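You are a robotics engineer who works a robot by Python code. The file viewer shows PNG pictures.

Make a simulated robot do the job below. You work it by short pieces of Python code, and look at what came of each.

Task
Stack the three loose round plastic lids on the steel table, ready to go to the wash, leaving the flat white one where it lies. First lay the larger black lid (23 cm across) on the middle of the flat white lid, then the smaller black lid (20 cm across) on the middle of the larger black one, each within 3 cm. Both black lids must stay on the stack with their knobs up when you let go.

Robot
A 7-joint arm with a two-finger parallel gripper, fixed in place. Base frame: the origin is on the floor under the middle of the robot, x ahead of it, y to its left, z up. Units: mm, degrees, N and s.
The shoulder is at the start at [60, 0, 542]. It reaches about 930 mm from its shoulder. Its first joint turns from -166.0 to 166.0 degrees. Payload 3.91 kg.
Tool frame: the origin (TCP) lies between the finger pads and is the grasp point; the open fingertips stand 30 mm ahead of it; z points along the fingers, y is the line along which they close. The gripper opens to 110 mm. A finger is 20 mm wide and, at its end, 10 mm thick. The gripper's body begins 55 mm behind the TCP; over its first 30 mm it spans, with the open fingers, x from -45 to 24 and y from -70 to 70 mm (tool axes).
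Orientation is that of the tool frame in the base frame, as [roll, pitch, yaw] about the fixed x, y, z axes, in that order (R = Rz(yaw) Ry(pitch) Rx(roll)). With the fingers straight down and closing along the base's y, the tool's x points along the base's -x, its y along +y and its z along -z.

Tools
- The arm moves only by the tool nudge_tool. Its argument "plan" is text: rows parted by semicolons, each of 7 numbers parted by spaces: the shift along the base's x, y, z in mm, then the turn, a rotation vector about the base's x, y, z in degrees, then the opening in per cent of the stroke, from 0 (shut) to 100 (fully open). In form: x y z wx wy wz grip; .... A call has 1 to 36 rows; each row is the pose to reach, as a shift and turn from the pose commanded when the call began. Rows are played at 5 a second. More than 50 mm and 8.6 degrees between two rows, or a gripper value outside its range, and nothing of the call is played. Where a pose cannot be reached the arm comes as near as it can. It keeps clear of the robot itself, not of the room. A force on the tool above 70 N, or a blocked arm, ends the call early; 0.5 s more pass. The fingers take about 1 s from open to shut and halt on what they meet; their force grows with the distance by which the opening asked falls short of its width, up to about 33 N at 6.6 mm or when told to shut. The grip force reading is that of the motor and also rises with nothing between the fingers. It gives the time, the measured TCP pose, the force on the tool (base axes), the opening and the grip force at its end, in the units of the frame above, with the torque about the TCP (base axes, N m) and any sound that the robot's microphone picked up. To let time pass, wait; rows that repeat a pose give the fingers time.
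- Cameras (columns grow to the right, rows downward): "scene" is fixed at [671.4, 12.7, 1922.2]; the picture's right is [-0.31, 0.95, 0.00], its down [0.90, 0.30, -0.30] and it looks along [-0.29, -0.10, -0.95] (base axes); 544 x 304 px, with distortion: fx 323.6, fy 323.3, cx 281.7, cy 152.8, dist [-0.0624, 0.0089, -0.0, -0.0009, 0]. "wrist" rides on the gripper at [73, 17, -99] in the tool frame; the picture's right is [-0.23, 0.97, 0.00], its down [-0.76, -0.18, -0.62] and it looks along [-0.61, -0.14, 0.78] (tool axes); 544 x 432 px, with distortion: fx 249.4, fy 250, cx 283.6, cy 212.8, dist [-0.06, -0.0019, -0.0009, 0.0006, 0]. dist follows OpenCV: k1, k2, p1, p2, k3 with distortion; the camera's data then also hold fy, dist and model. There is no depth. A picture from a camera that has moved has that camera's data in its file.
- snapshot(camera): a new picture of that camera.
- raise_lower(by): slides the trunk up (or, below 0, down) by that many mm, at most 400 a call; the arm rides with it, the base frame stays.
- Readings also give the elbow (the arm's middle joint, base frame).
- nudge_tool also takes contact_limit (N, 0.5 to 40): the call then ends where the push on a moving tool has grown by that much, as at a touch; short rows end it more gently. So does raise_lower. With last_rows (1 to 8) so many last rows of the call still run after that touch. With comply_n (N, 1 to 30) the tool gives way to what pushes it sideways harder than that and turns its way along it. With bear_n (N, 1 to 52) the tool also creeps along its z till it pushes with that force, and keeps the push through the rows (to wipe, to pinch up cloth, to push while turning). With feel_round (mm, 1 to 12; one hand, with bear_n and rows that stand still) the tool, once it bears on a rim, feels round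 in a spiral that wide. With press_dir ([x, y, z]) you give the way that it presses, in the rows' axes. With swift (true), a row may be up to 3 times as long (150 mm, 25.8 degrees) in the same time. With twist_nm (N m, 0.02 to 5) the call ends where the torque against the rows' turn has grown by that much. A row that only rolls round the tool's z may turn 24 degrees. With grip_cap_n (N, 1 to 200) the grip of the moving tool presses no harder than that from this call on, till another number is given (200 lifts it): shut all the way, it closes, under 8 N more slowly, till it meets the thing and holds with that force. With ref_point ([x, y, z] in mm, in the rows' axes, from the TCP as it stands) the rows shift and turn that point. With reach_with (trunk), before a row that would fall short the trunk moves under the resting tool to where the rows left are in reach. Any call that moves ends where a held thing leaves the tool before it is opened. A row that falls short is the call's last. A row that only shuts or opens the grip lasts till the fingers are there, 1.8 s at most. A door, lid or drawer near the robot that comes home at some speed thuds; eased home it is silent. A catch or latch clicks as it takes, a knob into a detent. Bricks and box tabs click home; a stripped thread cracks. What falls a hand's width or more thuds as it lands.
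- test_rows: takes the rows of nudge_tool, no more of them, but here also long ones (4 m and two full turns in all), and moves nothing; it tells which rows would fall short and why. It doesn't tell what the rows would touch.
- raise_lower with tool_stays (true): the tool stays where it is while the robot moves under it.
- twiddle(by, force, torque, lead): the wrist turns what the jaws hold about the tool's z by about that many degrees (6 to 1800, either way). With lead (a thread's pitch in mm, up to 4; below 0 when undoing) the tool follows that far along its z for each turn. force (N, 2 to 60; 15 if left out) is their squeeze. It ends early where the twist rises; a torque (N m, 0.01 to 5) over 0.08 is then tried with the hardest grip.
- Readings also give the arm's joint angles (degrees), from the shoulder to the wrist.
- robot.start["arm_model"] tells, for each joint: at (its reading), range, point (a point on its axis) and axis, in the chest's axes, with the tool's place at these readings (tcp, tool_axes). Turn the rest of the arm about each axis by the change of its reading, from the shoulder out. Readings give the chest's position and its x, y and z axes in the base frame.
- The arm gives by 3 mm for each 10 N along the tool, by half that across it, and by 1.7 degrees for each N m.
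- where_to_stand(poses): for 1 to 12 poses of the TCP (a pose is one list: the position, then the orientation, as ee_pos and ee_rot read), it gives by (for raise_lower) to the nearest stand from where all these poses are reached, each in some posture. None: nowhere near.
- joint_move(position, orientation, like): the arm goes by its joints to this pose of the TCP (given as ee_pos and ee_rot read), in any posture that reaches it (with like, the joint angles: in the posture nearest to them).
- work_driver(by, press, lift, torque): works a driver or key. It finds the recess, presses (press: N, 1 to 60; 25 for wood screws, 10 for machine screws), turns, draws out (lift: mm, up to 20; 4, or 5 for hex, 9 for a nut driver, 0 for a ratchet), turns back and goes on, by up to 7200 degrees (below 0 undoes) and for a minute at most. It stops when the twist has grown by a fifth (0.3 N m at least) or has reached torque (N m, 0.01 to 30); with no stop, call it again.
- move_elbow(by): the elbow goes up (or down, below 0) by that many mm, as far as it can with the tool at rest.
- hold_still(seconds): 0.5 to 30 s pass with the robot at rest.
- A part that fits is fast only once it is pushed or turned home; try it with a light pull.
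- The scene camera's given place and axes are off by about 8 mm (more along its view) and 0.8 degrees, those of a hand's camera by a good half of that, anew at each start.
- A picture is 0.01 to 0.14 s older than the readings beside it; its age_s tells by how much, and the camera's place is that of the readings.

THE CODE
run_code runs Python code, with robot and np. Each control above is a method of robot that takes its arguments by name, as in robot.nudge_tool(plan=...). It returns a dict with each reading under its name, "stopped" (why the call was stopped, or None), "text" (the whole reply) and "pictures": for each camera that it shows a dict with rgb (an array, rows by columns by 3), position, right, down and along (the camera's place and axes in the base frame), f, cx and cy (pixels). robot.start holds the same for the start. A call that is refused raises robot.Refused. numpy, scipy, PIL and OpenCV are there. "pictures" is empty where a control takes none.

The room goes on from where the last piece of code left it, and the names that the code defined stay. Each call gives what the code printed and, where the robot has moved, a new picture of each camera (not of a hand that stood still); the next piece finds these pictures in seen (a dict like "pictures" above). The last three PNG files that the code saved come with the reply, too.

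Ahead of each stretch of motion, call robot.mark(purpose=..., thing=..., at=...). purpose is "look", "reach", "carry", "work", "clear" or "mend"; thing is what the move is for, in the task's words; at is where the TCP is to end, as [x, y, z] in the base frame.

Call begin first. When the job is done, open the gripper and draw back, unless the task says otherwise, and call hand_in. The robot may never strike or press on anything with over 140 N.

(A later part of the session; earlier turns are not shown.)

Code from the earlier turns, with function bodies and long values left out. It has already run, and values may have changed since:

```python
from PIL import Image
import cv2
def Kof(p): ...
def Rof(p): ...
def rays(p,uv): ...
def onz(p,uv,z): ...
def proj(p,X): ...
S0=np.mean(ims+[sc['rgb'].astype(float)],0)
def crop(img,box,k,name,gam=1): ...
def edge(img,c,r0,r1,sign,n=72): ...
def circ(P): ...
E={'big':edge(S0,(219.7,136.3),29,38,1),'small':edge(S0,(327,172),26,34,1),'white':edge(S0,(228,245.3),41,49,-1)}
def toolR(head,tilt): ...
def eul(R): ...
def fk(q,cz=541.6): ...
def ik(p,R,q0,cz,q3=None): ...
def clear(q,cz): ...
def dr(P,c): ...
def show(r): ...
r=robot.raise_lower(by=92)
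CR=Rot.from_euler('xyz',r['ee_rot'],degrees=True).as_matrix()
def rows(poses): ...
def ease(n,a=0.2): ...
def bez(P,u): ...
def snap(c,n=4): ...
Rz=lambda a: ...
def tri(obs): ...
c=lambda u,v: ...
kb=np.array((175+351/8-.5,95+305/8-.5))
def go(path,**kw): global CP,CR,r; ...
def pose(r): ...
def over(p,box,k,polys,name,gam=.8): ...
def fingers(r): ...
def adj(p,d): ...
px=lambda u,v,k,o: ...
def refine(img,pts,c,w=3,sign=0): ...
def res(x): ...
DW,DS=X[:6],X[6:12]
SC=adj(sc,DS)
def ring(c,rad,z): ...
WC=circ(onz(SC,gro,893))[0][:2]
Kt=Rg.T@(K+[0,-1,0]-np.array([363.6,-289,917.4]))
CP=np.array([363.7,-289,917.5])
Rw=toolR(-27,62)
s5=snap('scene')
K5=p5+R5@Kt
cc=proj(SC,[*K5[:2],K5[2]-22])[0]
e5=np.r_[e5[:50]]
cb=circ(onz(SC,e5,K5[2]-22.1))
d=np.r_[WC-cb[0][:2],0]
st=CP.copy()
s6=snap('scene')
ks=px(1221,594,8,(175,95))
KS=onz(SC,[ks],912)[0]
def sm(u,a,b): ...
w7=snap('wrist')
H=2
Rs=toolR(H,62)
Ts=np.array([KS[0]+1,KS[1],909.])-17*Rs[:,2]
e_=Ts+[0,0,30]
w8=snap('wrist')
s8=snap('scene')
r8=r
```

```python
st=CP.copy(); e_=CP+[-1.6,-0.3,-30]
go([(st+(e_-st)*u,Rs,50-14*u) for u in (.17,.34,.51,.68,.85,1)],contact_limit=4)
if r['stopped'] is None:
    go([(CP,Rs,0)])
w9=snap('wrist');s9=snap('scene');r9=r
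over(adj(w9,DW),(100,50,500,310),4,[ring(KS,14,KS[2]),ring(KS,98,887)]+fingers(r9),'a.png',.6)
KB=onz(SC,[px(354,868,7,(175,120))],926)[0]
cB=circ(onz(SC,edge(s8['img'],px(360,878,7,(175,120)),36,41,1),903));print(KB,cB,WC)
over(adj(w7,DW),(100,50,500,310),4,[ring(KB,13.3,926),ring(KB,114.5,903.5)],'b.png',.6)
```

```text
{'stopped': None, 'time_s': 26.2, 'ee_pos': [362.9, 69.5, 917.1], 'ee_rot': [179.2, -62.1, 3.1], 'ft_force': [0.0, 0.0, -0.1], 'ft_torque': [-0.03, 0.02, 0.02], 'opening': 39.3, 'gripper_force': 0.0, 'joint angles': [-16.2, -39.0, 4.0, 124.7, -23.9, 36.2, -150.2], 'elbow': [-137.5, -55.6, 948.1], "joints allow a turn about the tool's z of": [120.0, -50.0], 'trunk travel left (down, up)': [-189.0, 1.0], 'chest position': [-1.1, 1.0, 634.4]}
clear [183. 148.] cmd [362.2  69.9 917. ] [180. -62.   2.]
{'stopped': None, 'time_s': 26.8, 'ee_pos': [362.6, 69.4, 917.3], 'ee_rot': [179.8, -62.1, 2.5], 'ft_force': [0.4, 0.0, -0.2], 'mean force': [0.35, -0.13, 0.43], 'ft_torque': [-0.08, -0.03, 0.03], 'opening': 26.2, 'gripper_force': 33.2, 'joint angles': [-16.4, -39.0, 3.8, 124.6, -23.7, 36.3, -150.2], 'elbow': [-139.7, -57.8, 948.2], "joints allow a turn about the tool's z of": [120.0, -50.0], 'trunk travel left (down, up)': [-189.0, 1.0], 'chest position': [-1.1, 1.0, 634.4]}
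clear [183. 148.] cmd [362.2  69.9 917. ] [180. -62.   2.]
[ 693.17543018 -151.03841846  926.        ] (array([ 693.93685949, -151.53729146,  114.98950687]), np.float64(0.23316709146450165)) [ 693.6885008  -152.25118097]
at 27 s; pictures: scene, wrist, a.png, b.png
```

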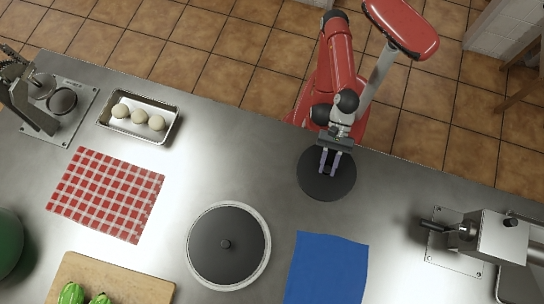

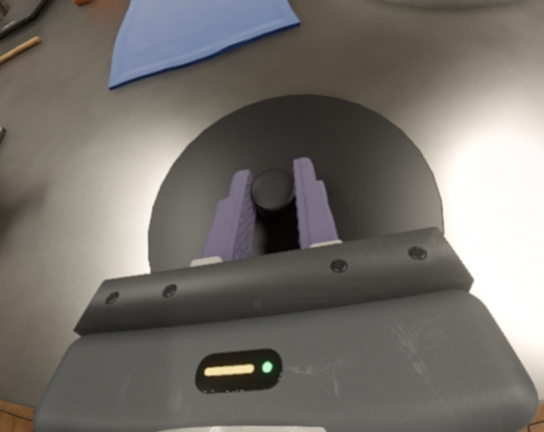

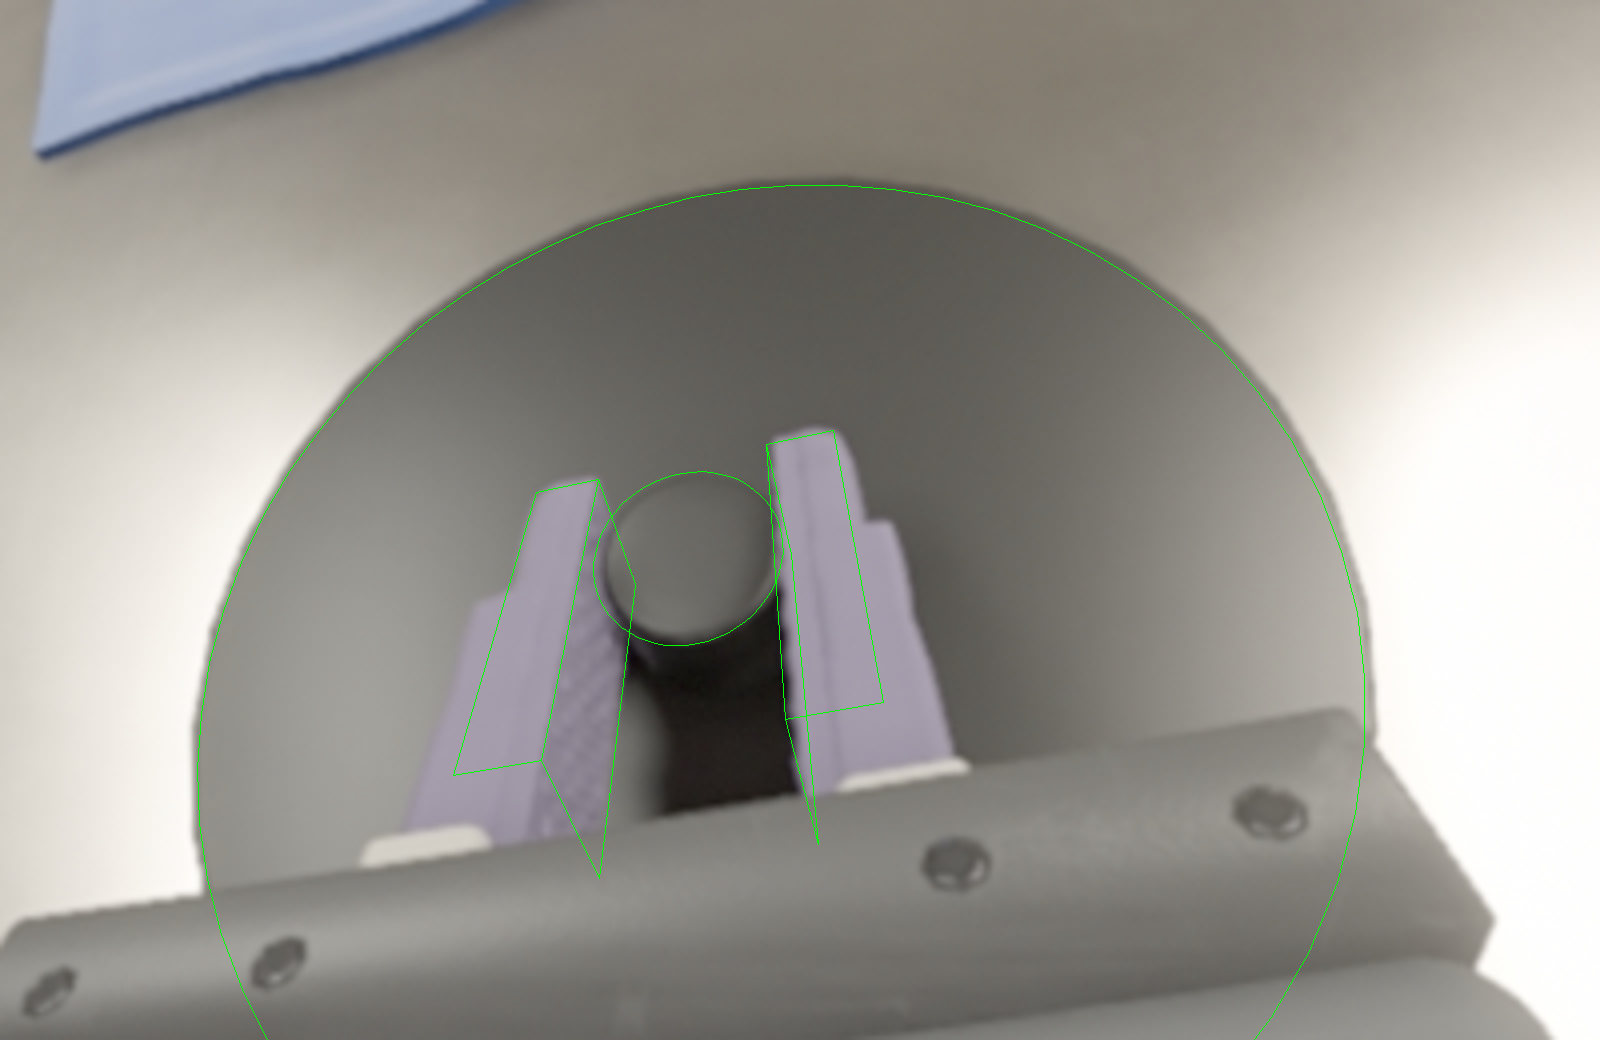

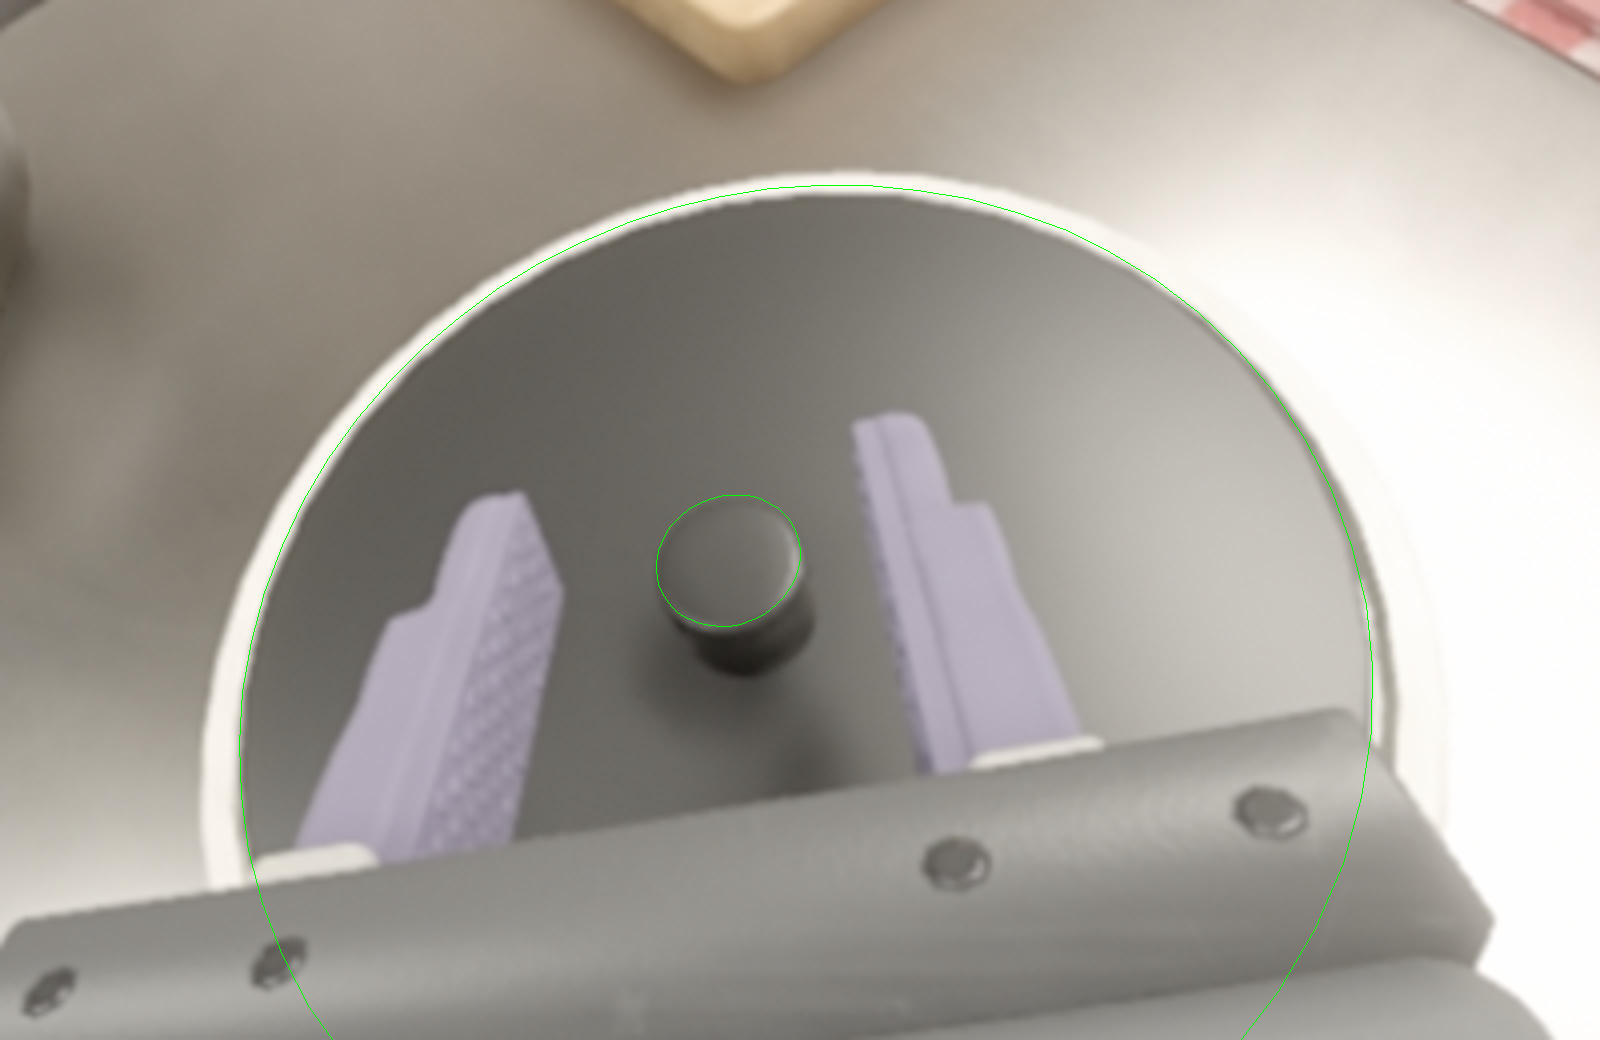

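```python
CP=np.array([362.6,69.6,917.1])
T2=np.array([677.4,-144.4,982])
path=[(bez([CP,CP+[0,0,110],T2+[-50,34,35],T2],u),toolR(2-29*sm(u,.05,.9),62),0) for u in ease(22,.25)]
print([p.round(0).tolist() for p,_,_ in path])
robot.mark(purpose='carry',thing='smaller black lid',at=[677,-144,958])
go(path)
w10=snap('wrist');s10=snap('scene');r10=r
p5,R5=pose(r10);K5=p5+R5@Kt
cc=proj(SC,[*K5[:2],K5[2]-23])[0]
e5=edge(s10['img'],cc,33,37.5,1)[:48]
cb=circ(onz(SC,e5,K5[2]-23));print(cb,cB,K5)
over(adj(s10,DS),(170,185,290,300),9,[ring(cb[0],cb[0][2],K5[2]-23)],'b.png',.7)
```

```text
[[363.0, 70.0, 919.0], [363.0, 69.0, 924.0], [364.0, 68.0, 933.0], [368.0, 66.0, 943.0], [376.0, 60.0, 956.0], [390.0, 51.0, 969.0], [407.0, 39.0, 980.0], [428.0, 25.0, 989.0], [451.0, 10.0, 996.0], [475.0, -7.0, 1001.0], [501.0, -25.0, 1004.0], [528.0, -43.0, 1006.0], [554.0, -61.0, 1006.0], [580.0, -78.0, 1005.0], [604.0, -94.0, 1002.0], [626.0, -110.0, 999.0], [646.0, -123.0, 995.0], [660.0, -132.0, 991.0], [668.0, -138.0, 987.0], [674.0, -142.0, 984.0], [677.0, -144.0, 983.0], [677.0, -144.0, 982.0]]
{'stopped': None, 'time_s': 32.3, 'ee_pos': [677.7, -144.1, 982.0], 'ee_rot': [179.4, -62.1, -26.0], 'ft_force': [0.6, -0.4, -0.6], 'ft_torque': [0.03, 0.02, 0.01], 'opening': 26.2, 'gripper_force': 33.1, 'joint angles': [-0.1, 13.2, -10.8, 68.4, -20.8, 39.8, -153.9], 'elbow': [181.0, -9.1, 990.4], "joints allow a turn about the tool's z of": [360.0, -20.0], 'trunk travel left (down, up)': [-189.0, 1.0], 'chest position': [1.9, 0.1, 632.6]}
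clear [ 94. 123.] cmd [ 677.4 -144.4  982. ] [180. -62. -27.]
(array([ 690.51237066, -150.92490686,  101.68306024]), np.float64(0.6719027608189378)) (array([ 693.93685949, -151.53729146,  114.98950687]), np.float64(0.23316709146450165)) [ 692.44922299 -150.6715536   976.28825903]
at 32 s; pictures: scene, wrist, b.png
```

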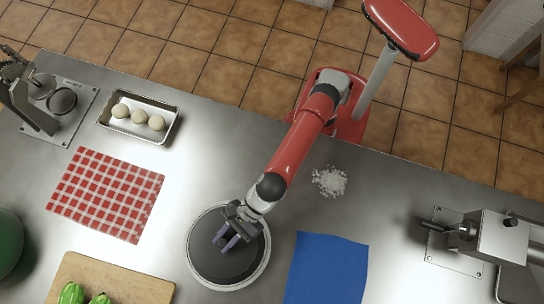

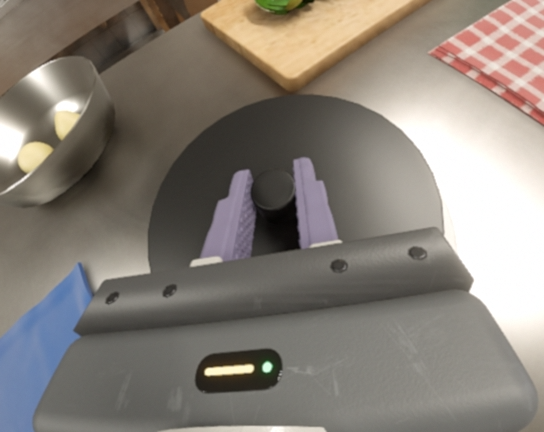

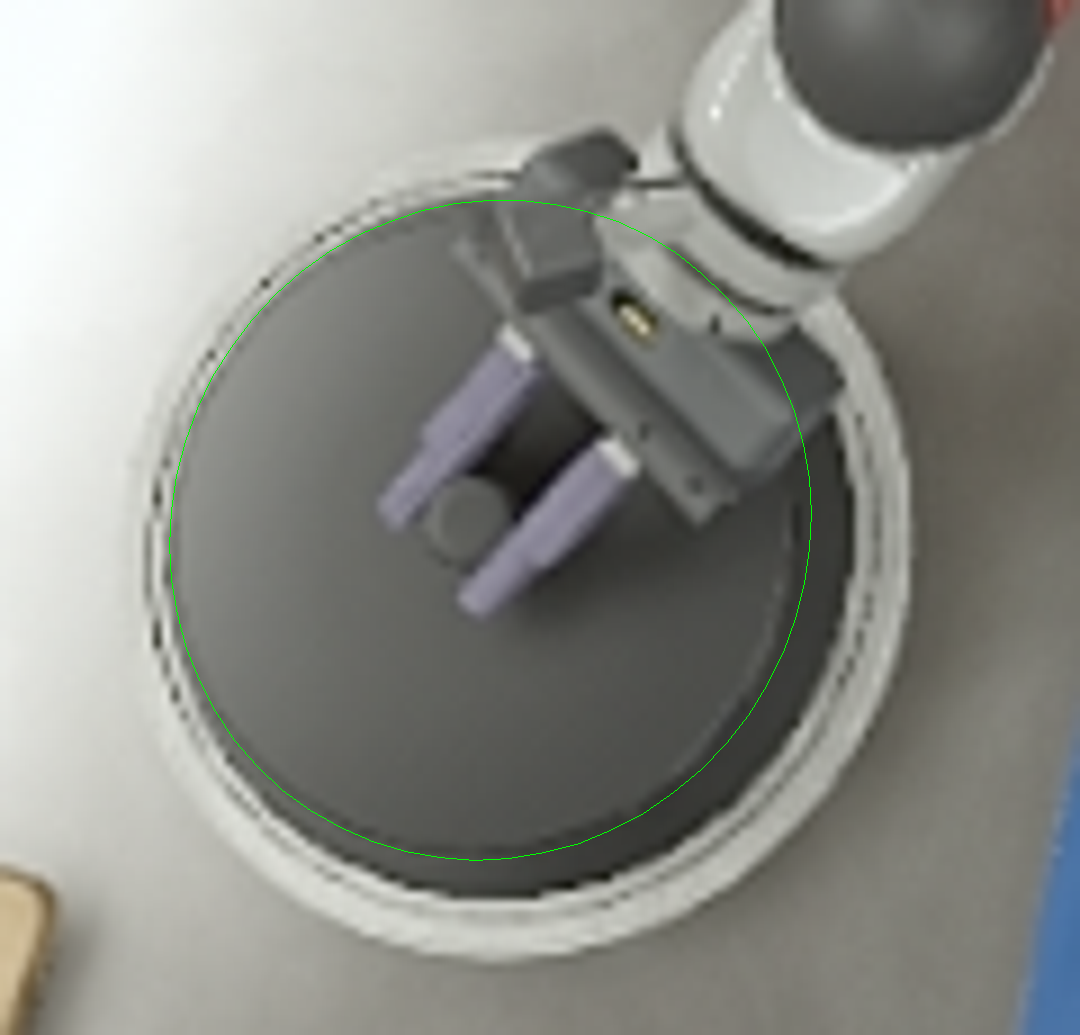

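```python
s10=snap('scene',10)
crop(s10['img'],(295,145,370,215),14,'a.png',.9)
over(adj(s10,DS),(285,130,375,220),10,[ring(KS,98,877)],'b.png')
print(onz(SC,[px(469,519,9,(170,185))],K5[2]),KB, onz(SC,[(330,182),(313,182),(348,182)],878))
```

```text
[[ 691.44849803 -153.16228682  976.28825903]] [ 693.17543018 -151.03841846  926.        ] [[407.61461615  93.8277462  878.        ]
 [424.88448422  41.45764988 878.        ]
 [389.29620756 149.49310175 878.        ]]
at 32 s; pictures: a.png, b.png
```

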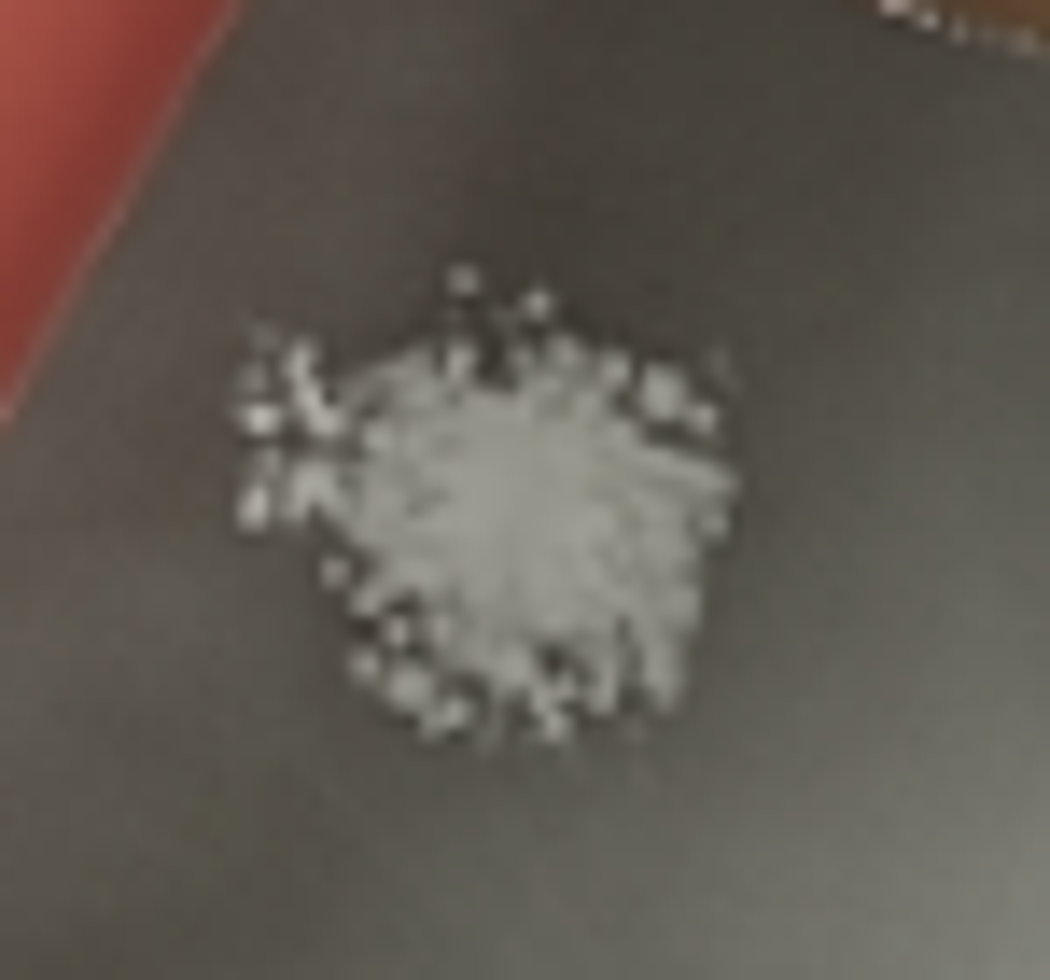

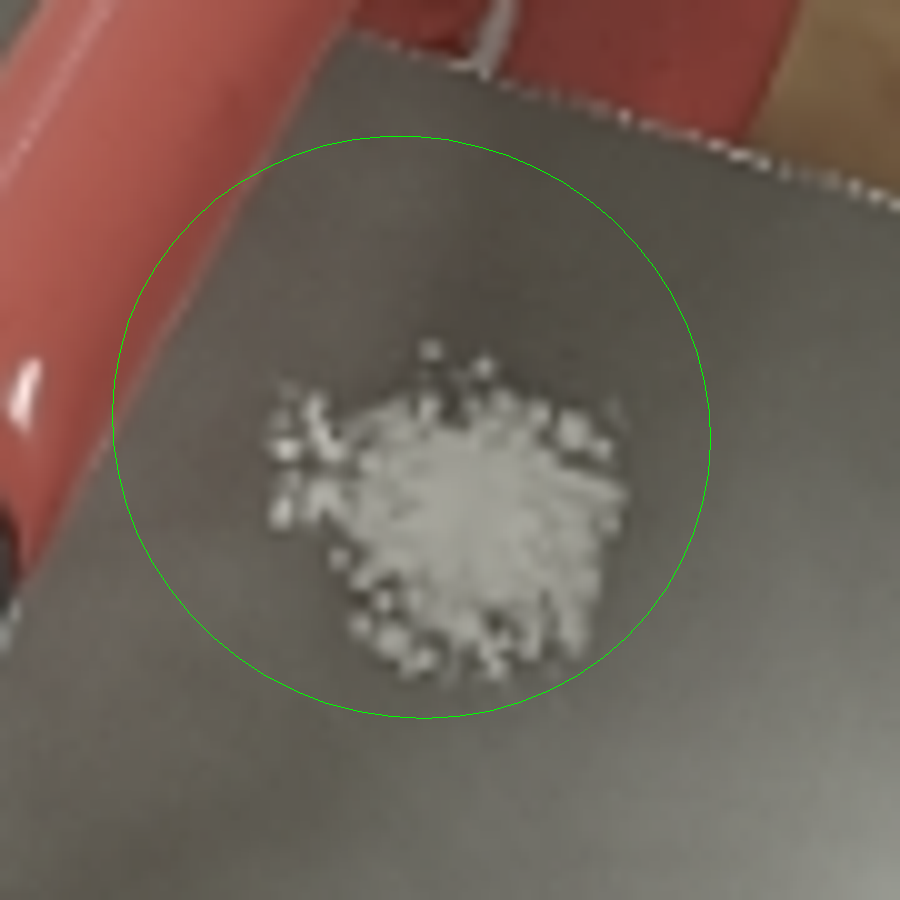

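```python
d=np.array([1.5,1.2,0]);st=CP.copy()
go([(st+d*min(1,z/10)-[0,0,z],Rw,0) for z in (5,10,14,17,20,22,24,26,28,30,32,34,36,38,40)],contact_limit=3)
w11=snap('wrist');s11=snap('scene');r11=r
crop(s11['img'],(175,190,285,300),9,'b.png',.7)
```

```text
{'stopped': "stopped in row 6: the force on the tool changed by as much as was asked; the commanded pose now lies on the row's line, as far along as the tool got", 'time_s': 34.0, 'ee_pos': [679.7, -144.1, 964.4], 'ee_rot': [179.4, -62.1, -26.0], 'ft_force': [0.2, 0.2, 0.2], 'ft_torque': [0.06, -0.01, 0.0], 'opening': 26.2, 'gripper_force': 32.7, 'joint angles': [-0.8, 12.8, -11.2, 72.0, -22.5, 36.9, -151.8], 'elbow': [176.1, -8.1, 993.8], "joints allow a turn about the tool's z of": [360.0, -20.0], 'trunk travel left (down, up)': [-189.0, 1.0], 'chest position': [1.9, 0.1, 632.6], 'stopped in row 6': "the force on the tool changed by as much as was asked; the commanded pose now lies on the row's line, as far along as the tool got"}
time_s: 34.0
ee_pos: [679.7, -144.1, 964.4]
ee_rot: [179.4, -62.1, -26.0]
ft_force: [0.2, 0.2, 0.2]
ft_torque: [0.06, -0.01, 0.0]
opening: 26.2
gripper_force: 32.7
joint angles: [-0.8, 12.8, -11.2, 72.0, -22.5, 36.9, -151.8]
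elbow: [176.1, -8.1, 993.8]
joints allow a turn about the tool's z of: [360.0, -20.0]
trunk travel left (down, up): [-189.0, 1.0]
chest position: [1.9, 0.1, 632.6]
chest axes: [[1.0, 0.0, -0.0021], [0.0, 1.0, -0.0007], [0.0021, 0.0007, 1.0]]
stopped in row 6: the force on the tool changed by as much as was asked; the commanded pose now lies on the row's line, as far along as the tool got
clear [ 96. 122.] cmd [ 679.7 -144.1  964.4] [179.4 -62.1 -26. ]
at 34 s; pictures: scene, wrist, b.png
```

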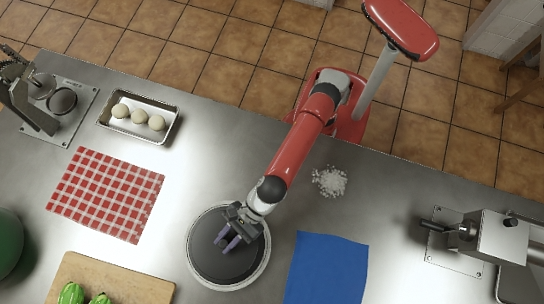

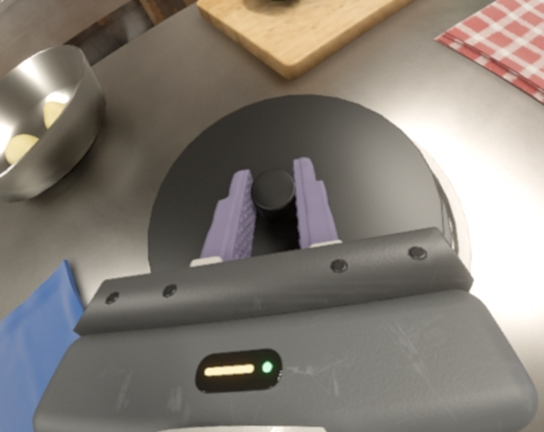

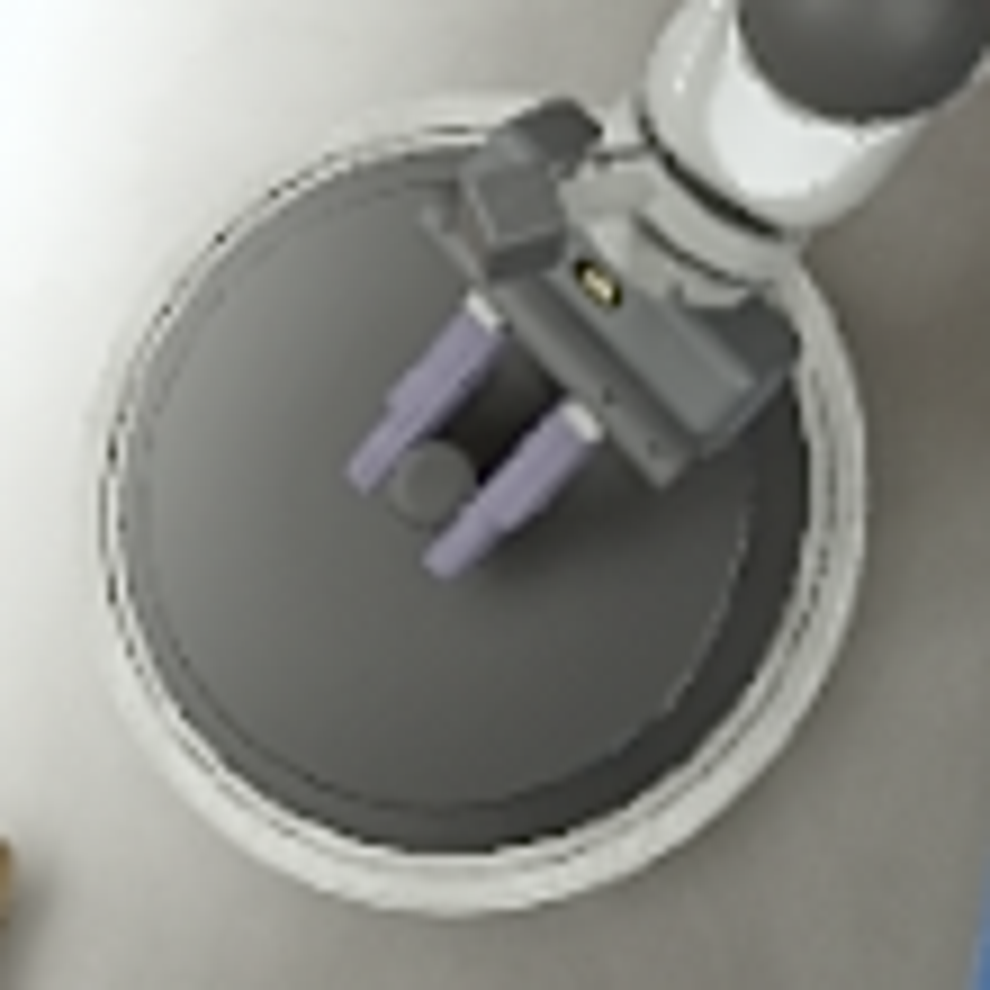

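```python
e_=np.array([525,-68,1030.])
robot.mark(purpose='clear',thing='smaller black lid',at=e_.tolist())
go([(CP,CR,28),(CP,CR,44)]+[(bez([CP,CP+[0,0,55],CP+[-50,24,66],e_],u),CR,44+56*sm(u,0,.8)) for u in ease(12,.3)])
w12=snap('wrist');s12=snap('scene',8);r12=r
crop(s12['img'],(175,190,285,300),9,'b.png',.7)
over(adj(w12,DW),(130,0,430,220),5,[ring(KB,13.3,958),ring(KB,98.5,935)],'a.png',.6)
```

```text
{'stopped': None, 'time_s': 38.2, 'ee_pos': [525.2, -68.7, 1029.3], 'ee_rot': [179.5, -61.6, -26.2], 'ft_force': [0.3, 0.1, -0.4], 'ft_torque': [0.01, 0.0, 0.02], 'opening': 109.3, 'gripper_force': 0.1, 'joint angles': [-7.4, -9.4, -4.1, 85.8, -35.1, 50.9, -141.6], 'elbow': [38.1, -4.7, 1010.8], "joints allow a turn about the tool's z of": [320.0, -30.0], 'trunk travel left (down, up)': [-189.0, 1.0], 'chest position': [1.3, 1.2, 633.4]}
clear [183. 194.] cmd [ 525.  -68. 1030.] [179.4 -62.1 -26. ]
at 38 s; pictures: scene, wrist, b.png, a.png
```

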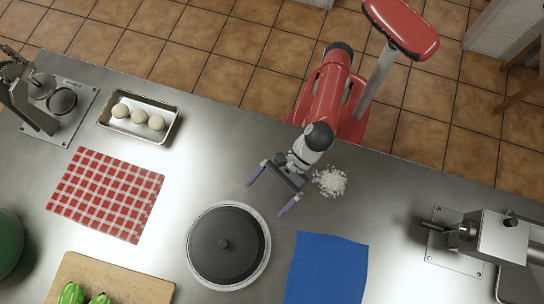

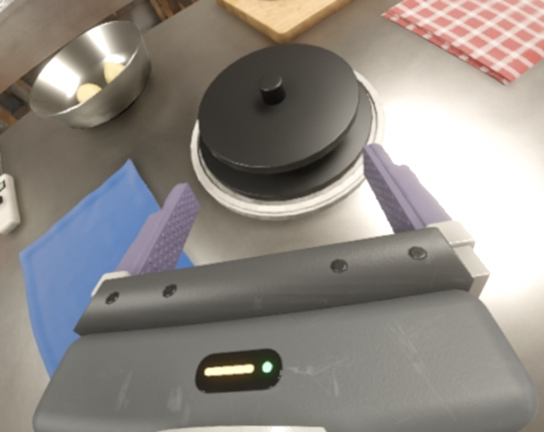

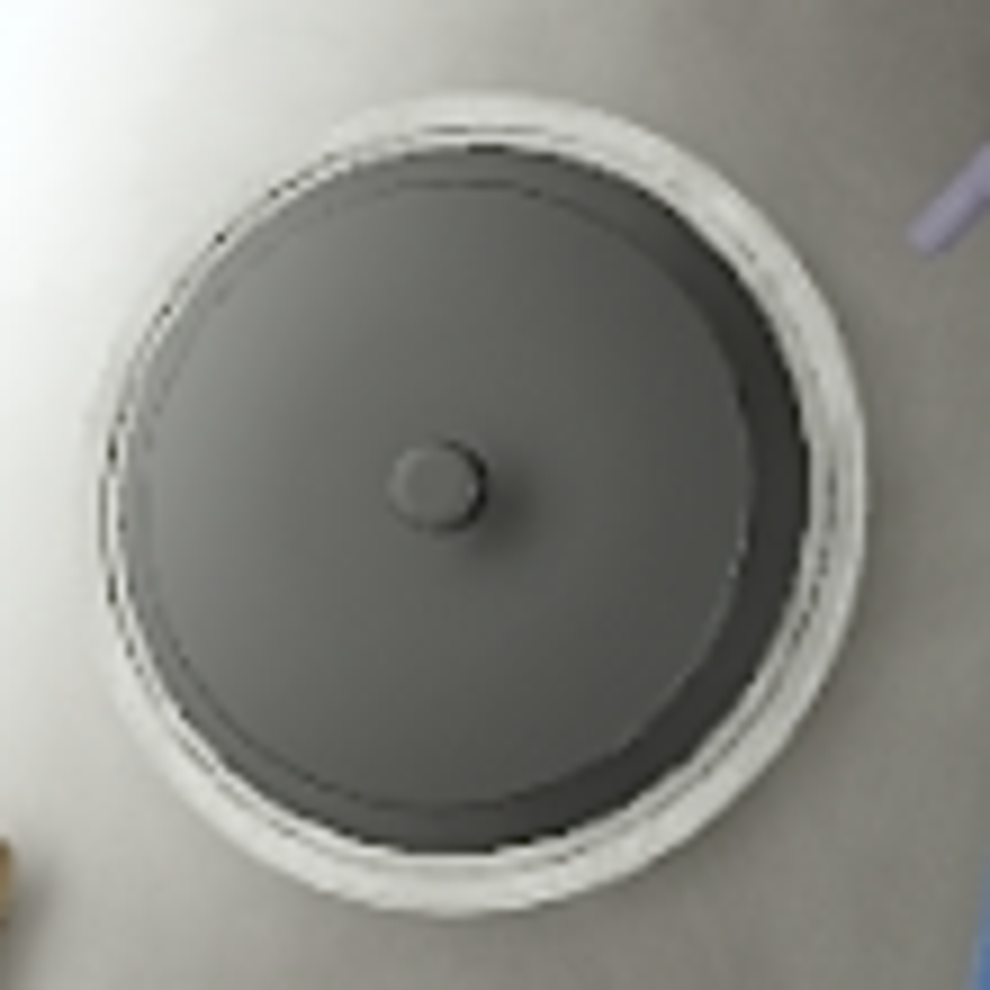

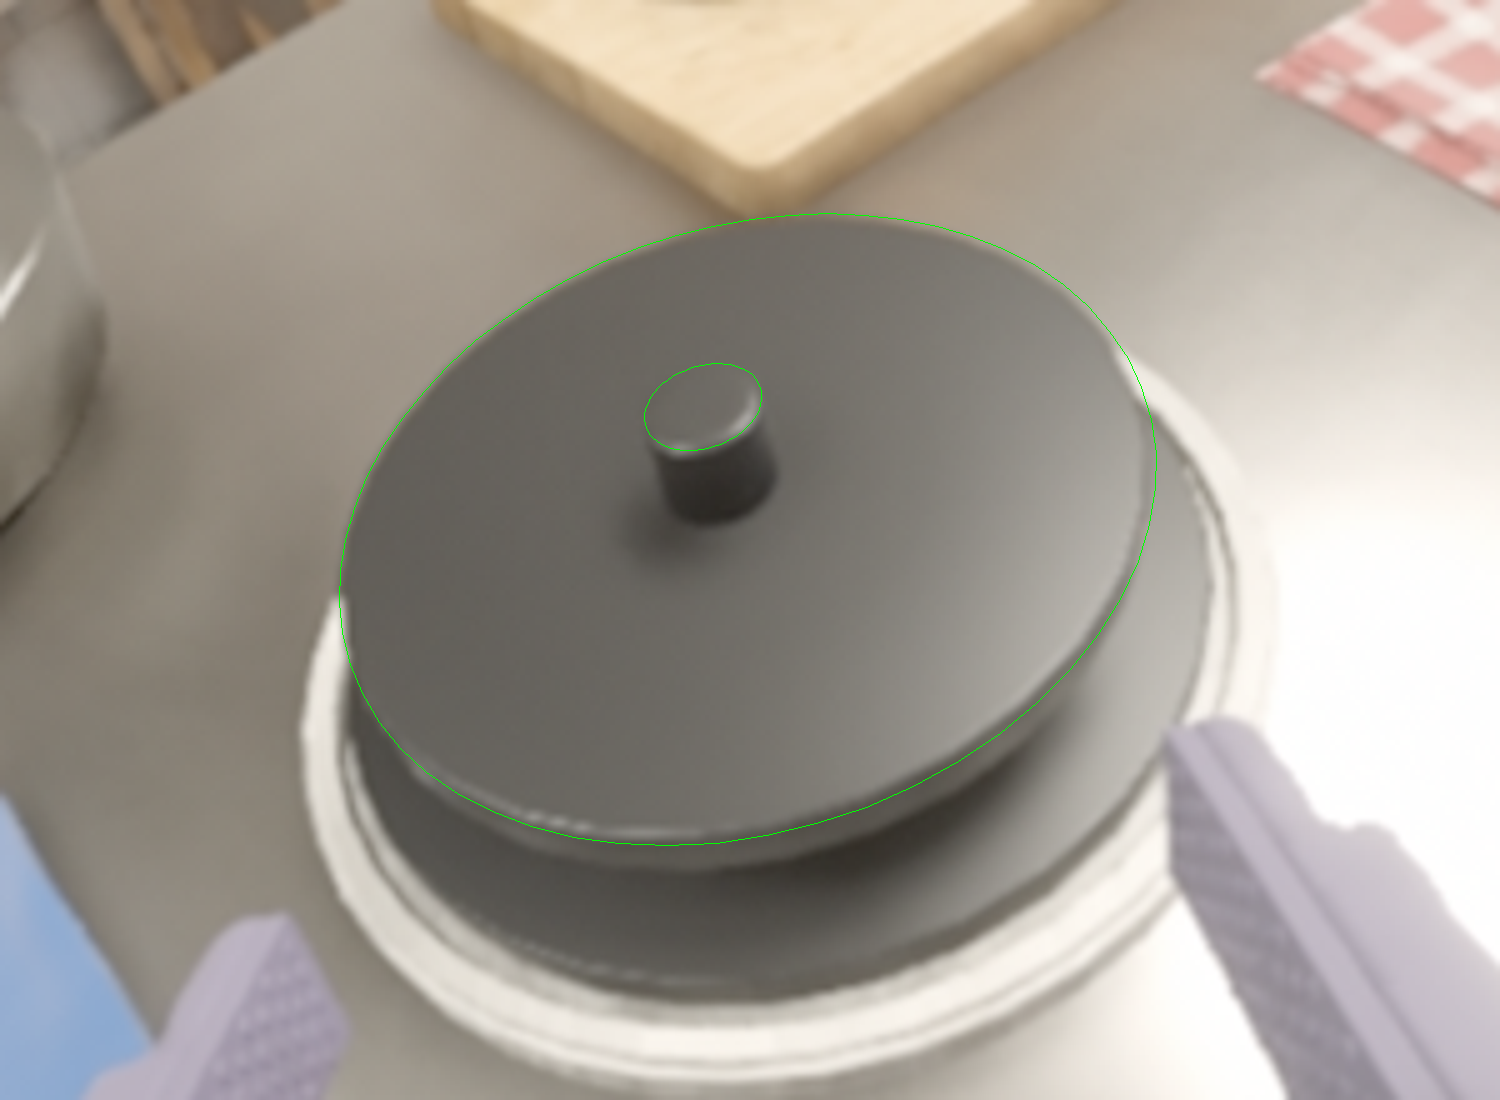

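```python
import time; time.sleep(2.5)
s13=snap('scene',6);w13=snap('wrist')
kt,e=tri([(SC,px(435,485,9,(175,190))),(adj(w13,DW),px(703,410,5,(130,0)))])
print('small knob',kt.round(1),'big',cB[0].round(1),'white',WC.round(1))
print('offsets',np.linalg.norm(kt[:2]-cB[0][:2]),np.linalg.norm(WC-cB[0][:2]),'change',abs(w13['img']-w12['img'])[40:220,180:390].mean())
Image.fromarray(np.r_[s13['img'],np.clip(abs(s13['img']-S0)*4,0,255)].astype(np.uint8)).resize((1088,1216)).save('a.png')
```

```text
small knob [ 694.2 -151.8  956. ] big [ 693.9 -151.5  115. ] white [ 693.7 -152.3]
offsets 0.3365295931915781 0.755857304657638 change 3.471384479717813
at 38 s; pictures: a.png
```

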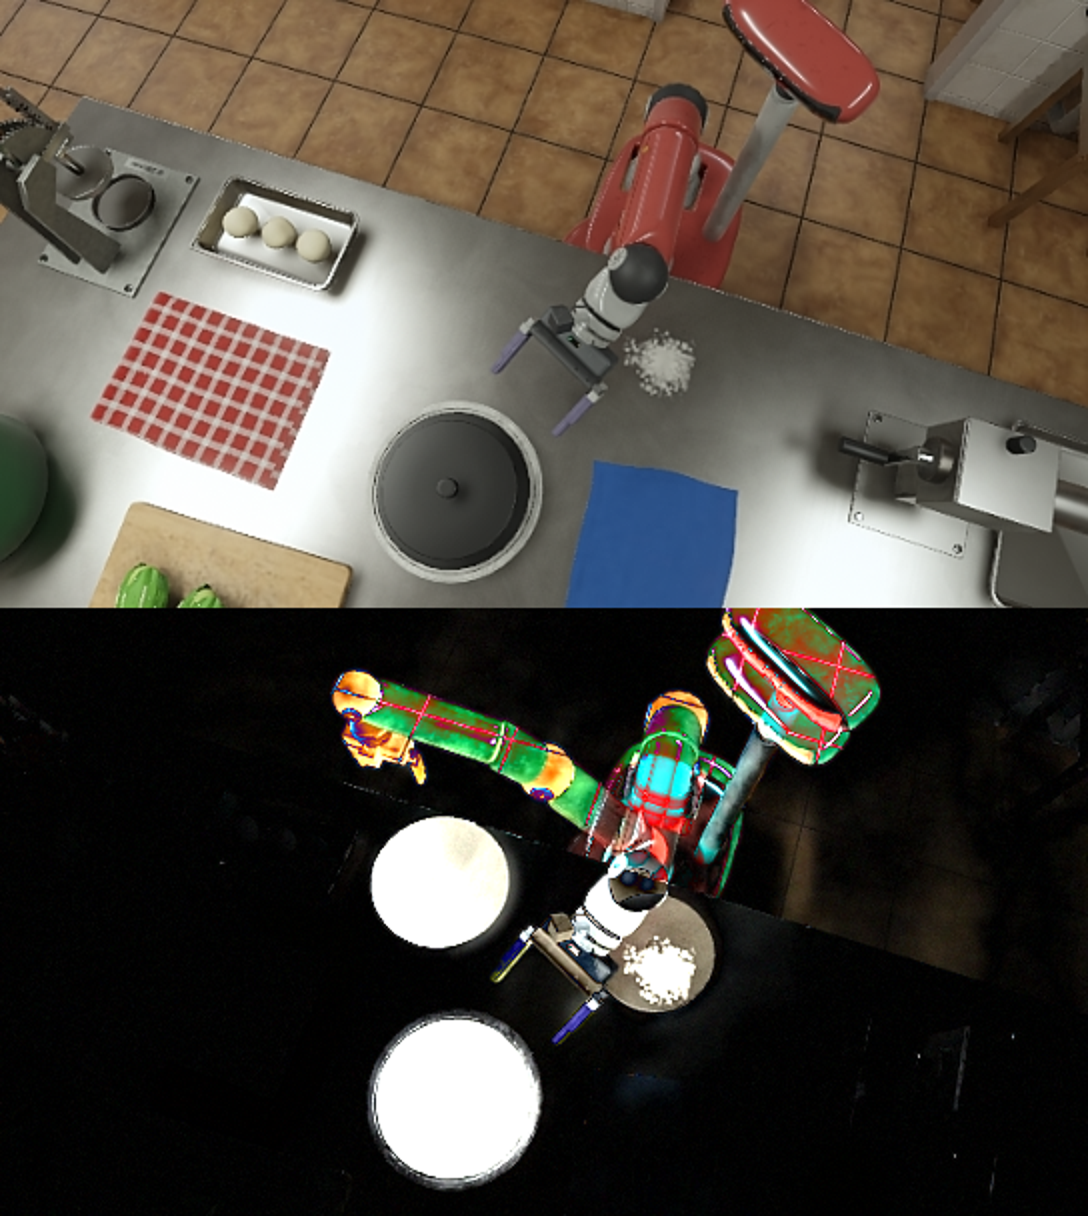

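```python
w14=snap('wrist')
a=w12['img'][40:220,180:390].mean(2);b=w14['img'][40:220,180:390].mean(2)
print(a.mean(),b.mean(),cv2.phaseCorrelate(a,b),abs(np.polyval(np.polyfit(a.ravel(),b.ravel(),3),a)-b).mean())
over(adj(w14,DW),(130,0,430,220),4,[ring(KB,13.3,958),ring(KB,98.5,935)],'a.png',.6)
```

```text
103.12913800705466 99.81552248677248 ((-0.01347167768059876, 0.007277680186845714), 0.9943467437876145) 0.42347740151667884
at 38 s; pictures: a.png
```

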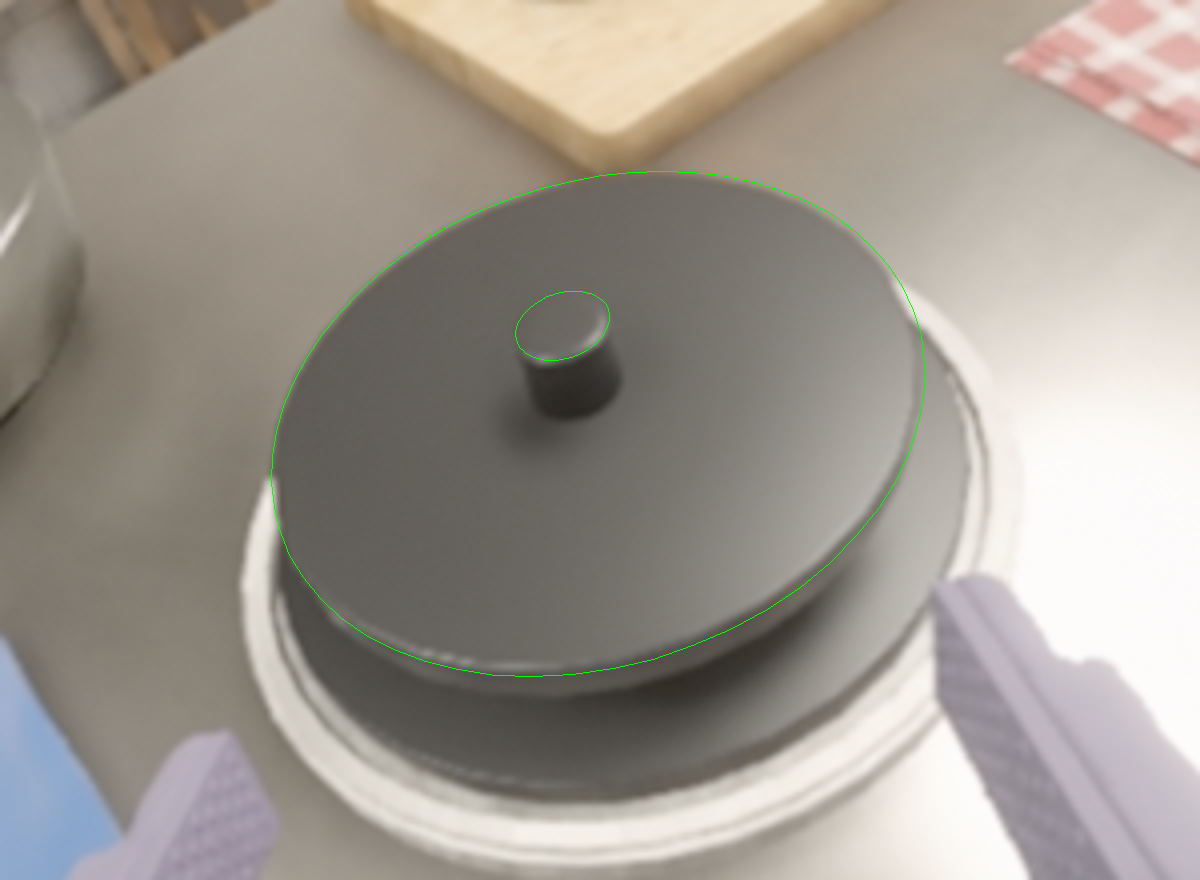

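Request:
hand_in()

```text
Handed in.
```

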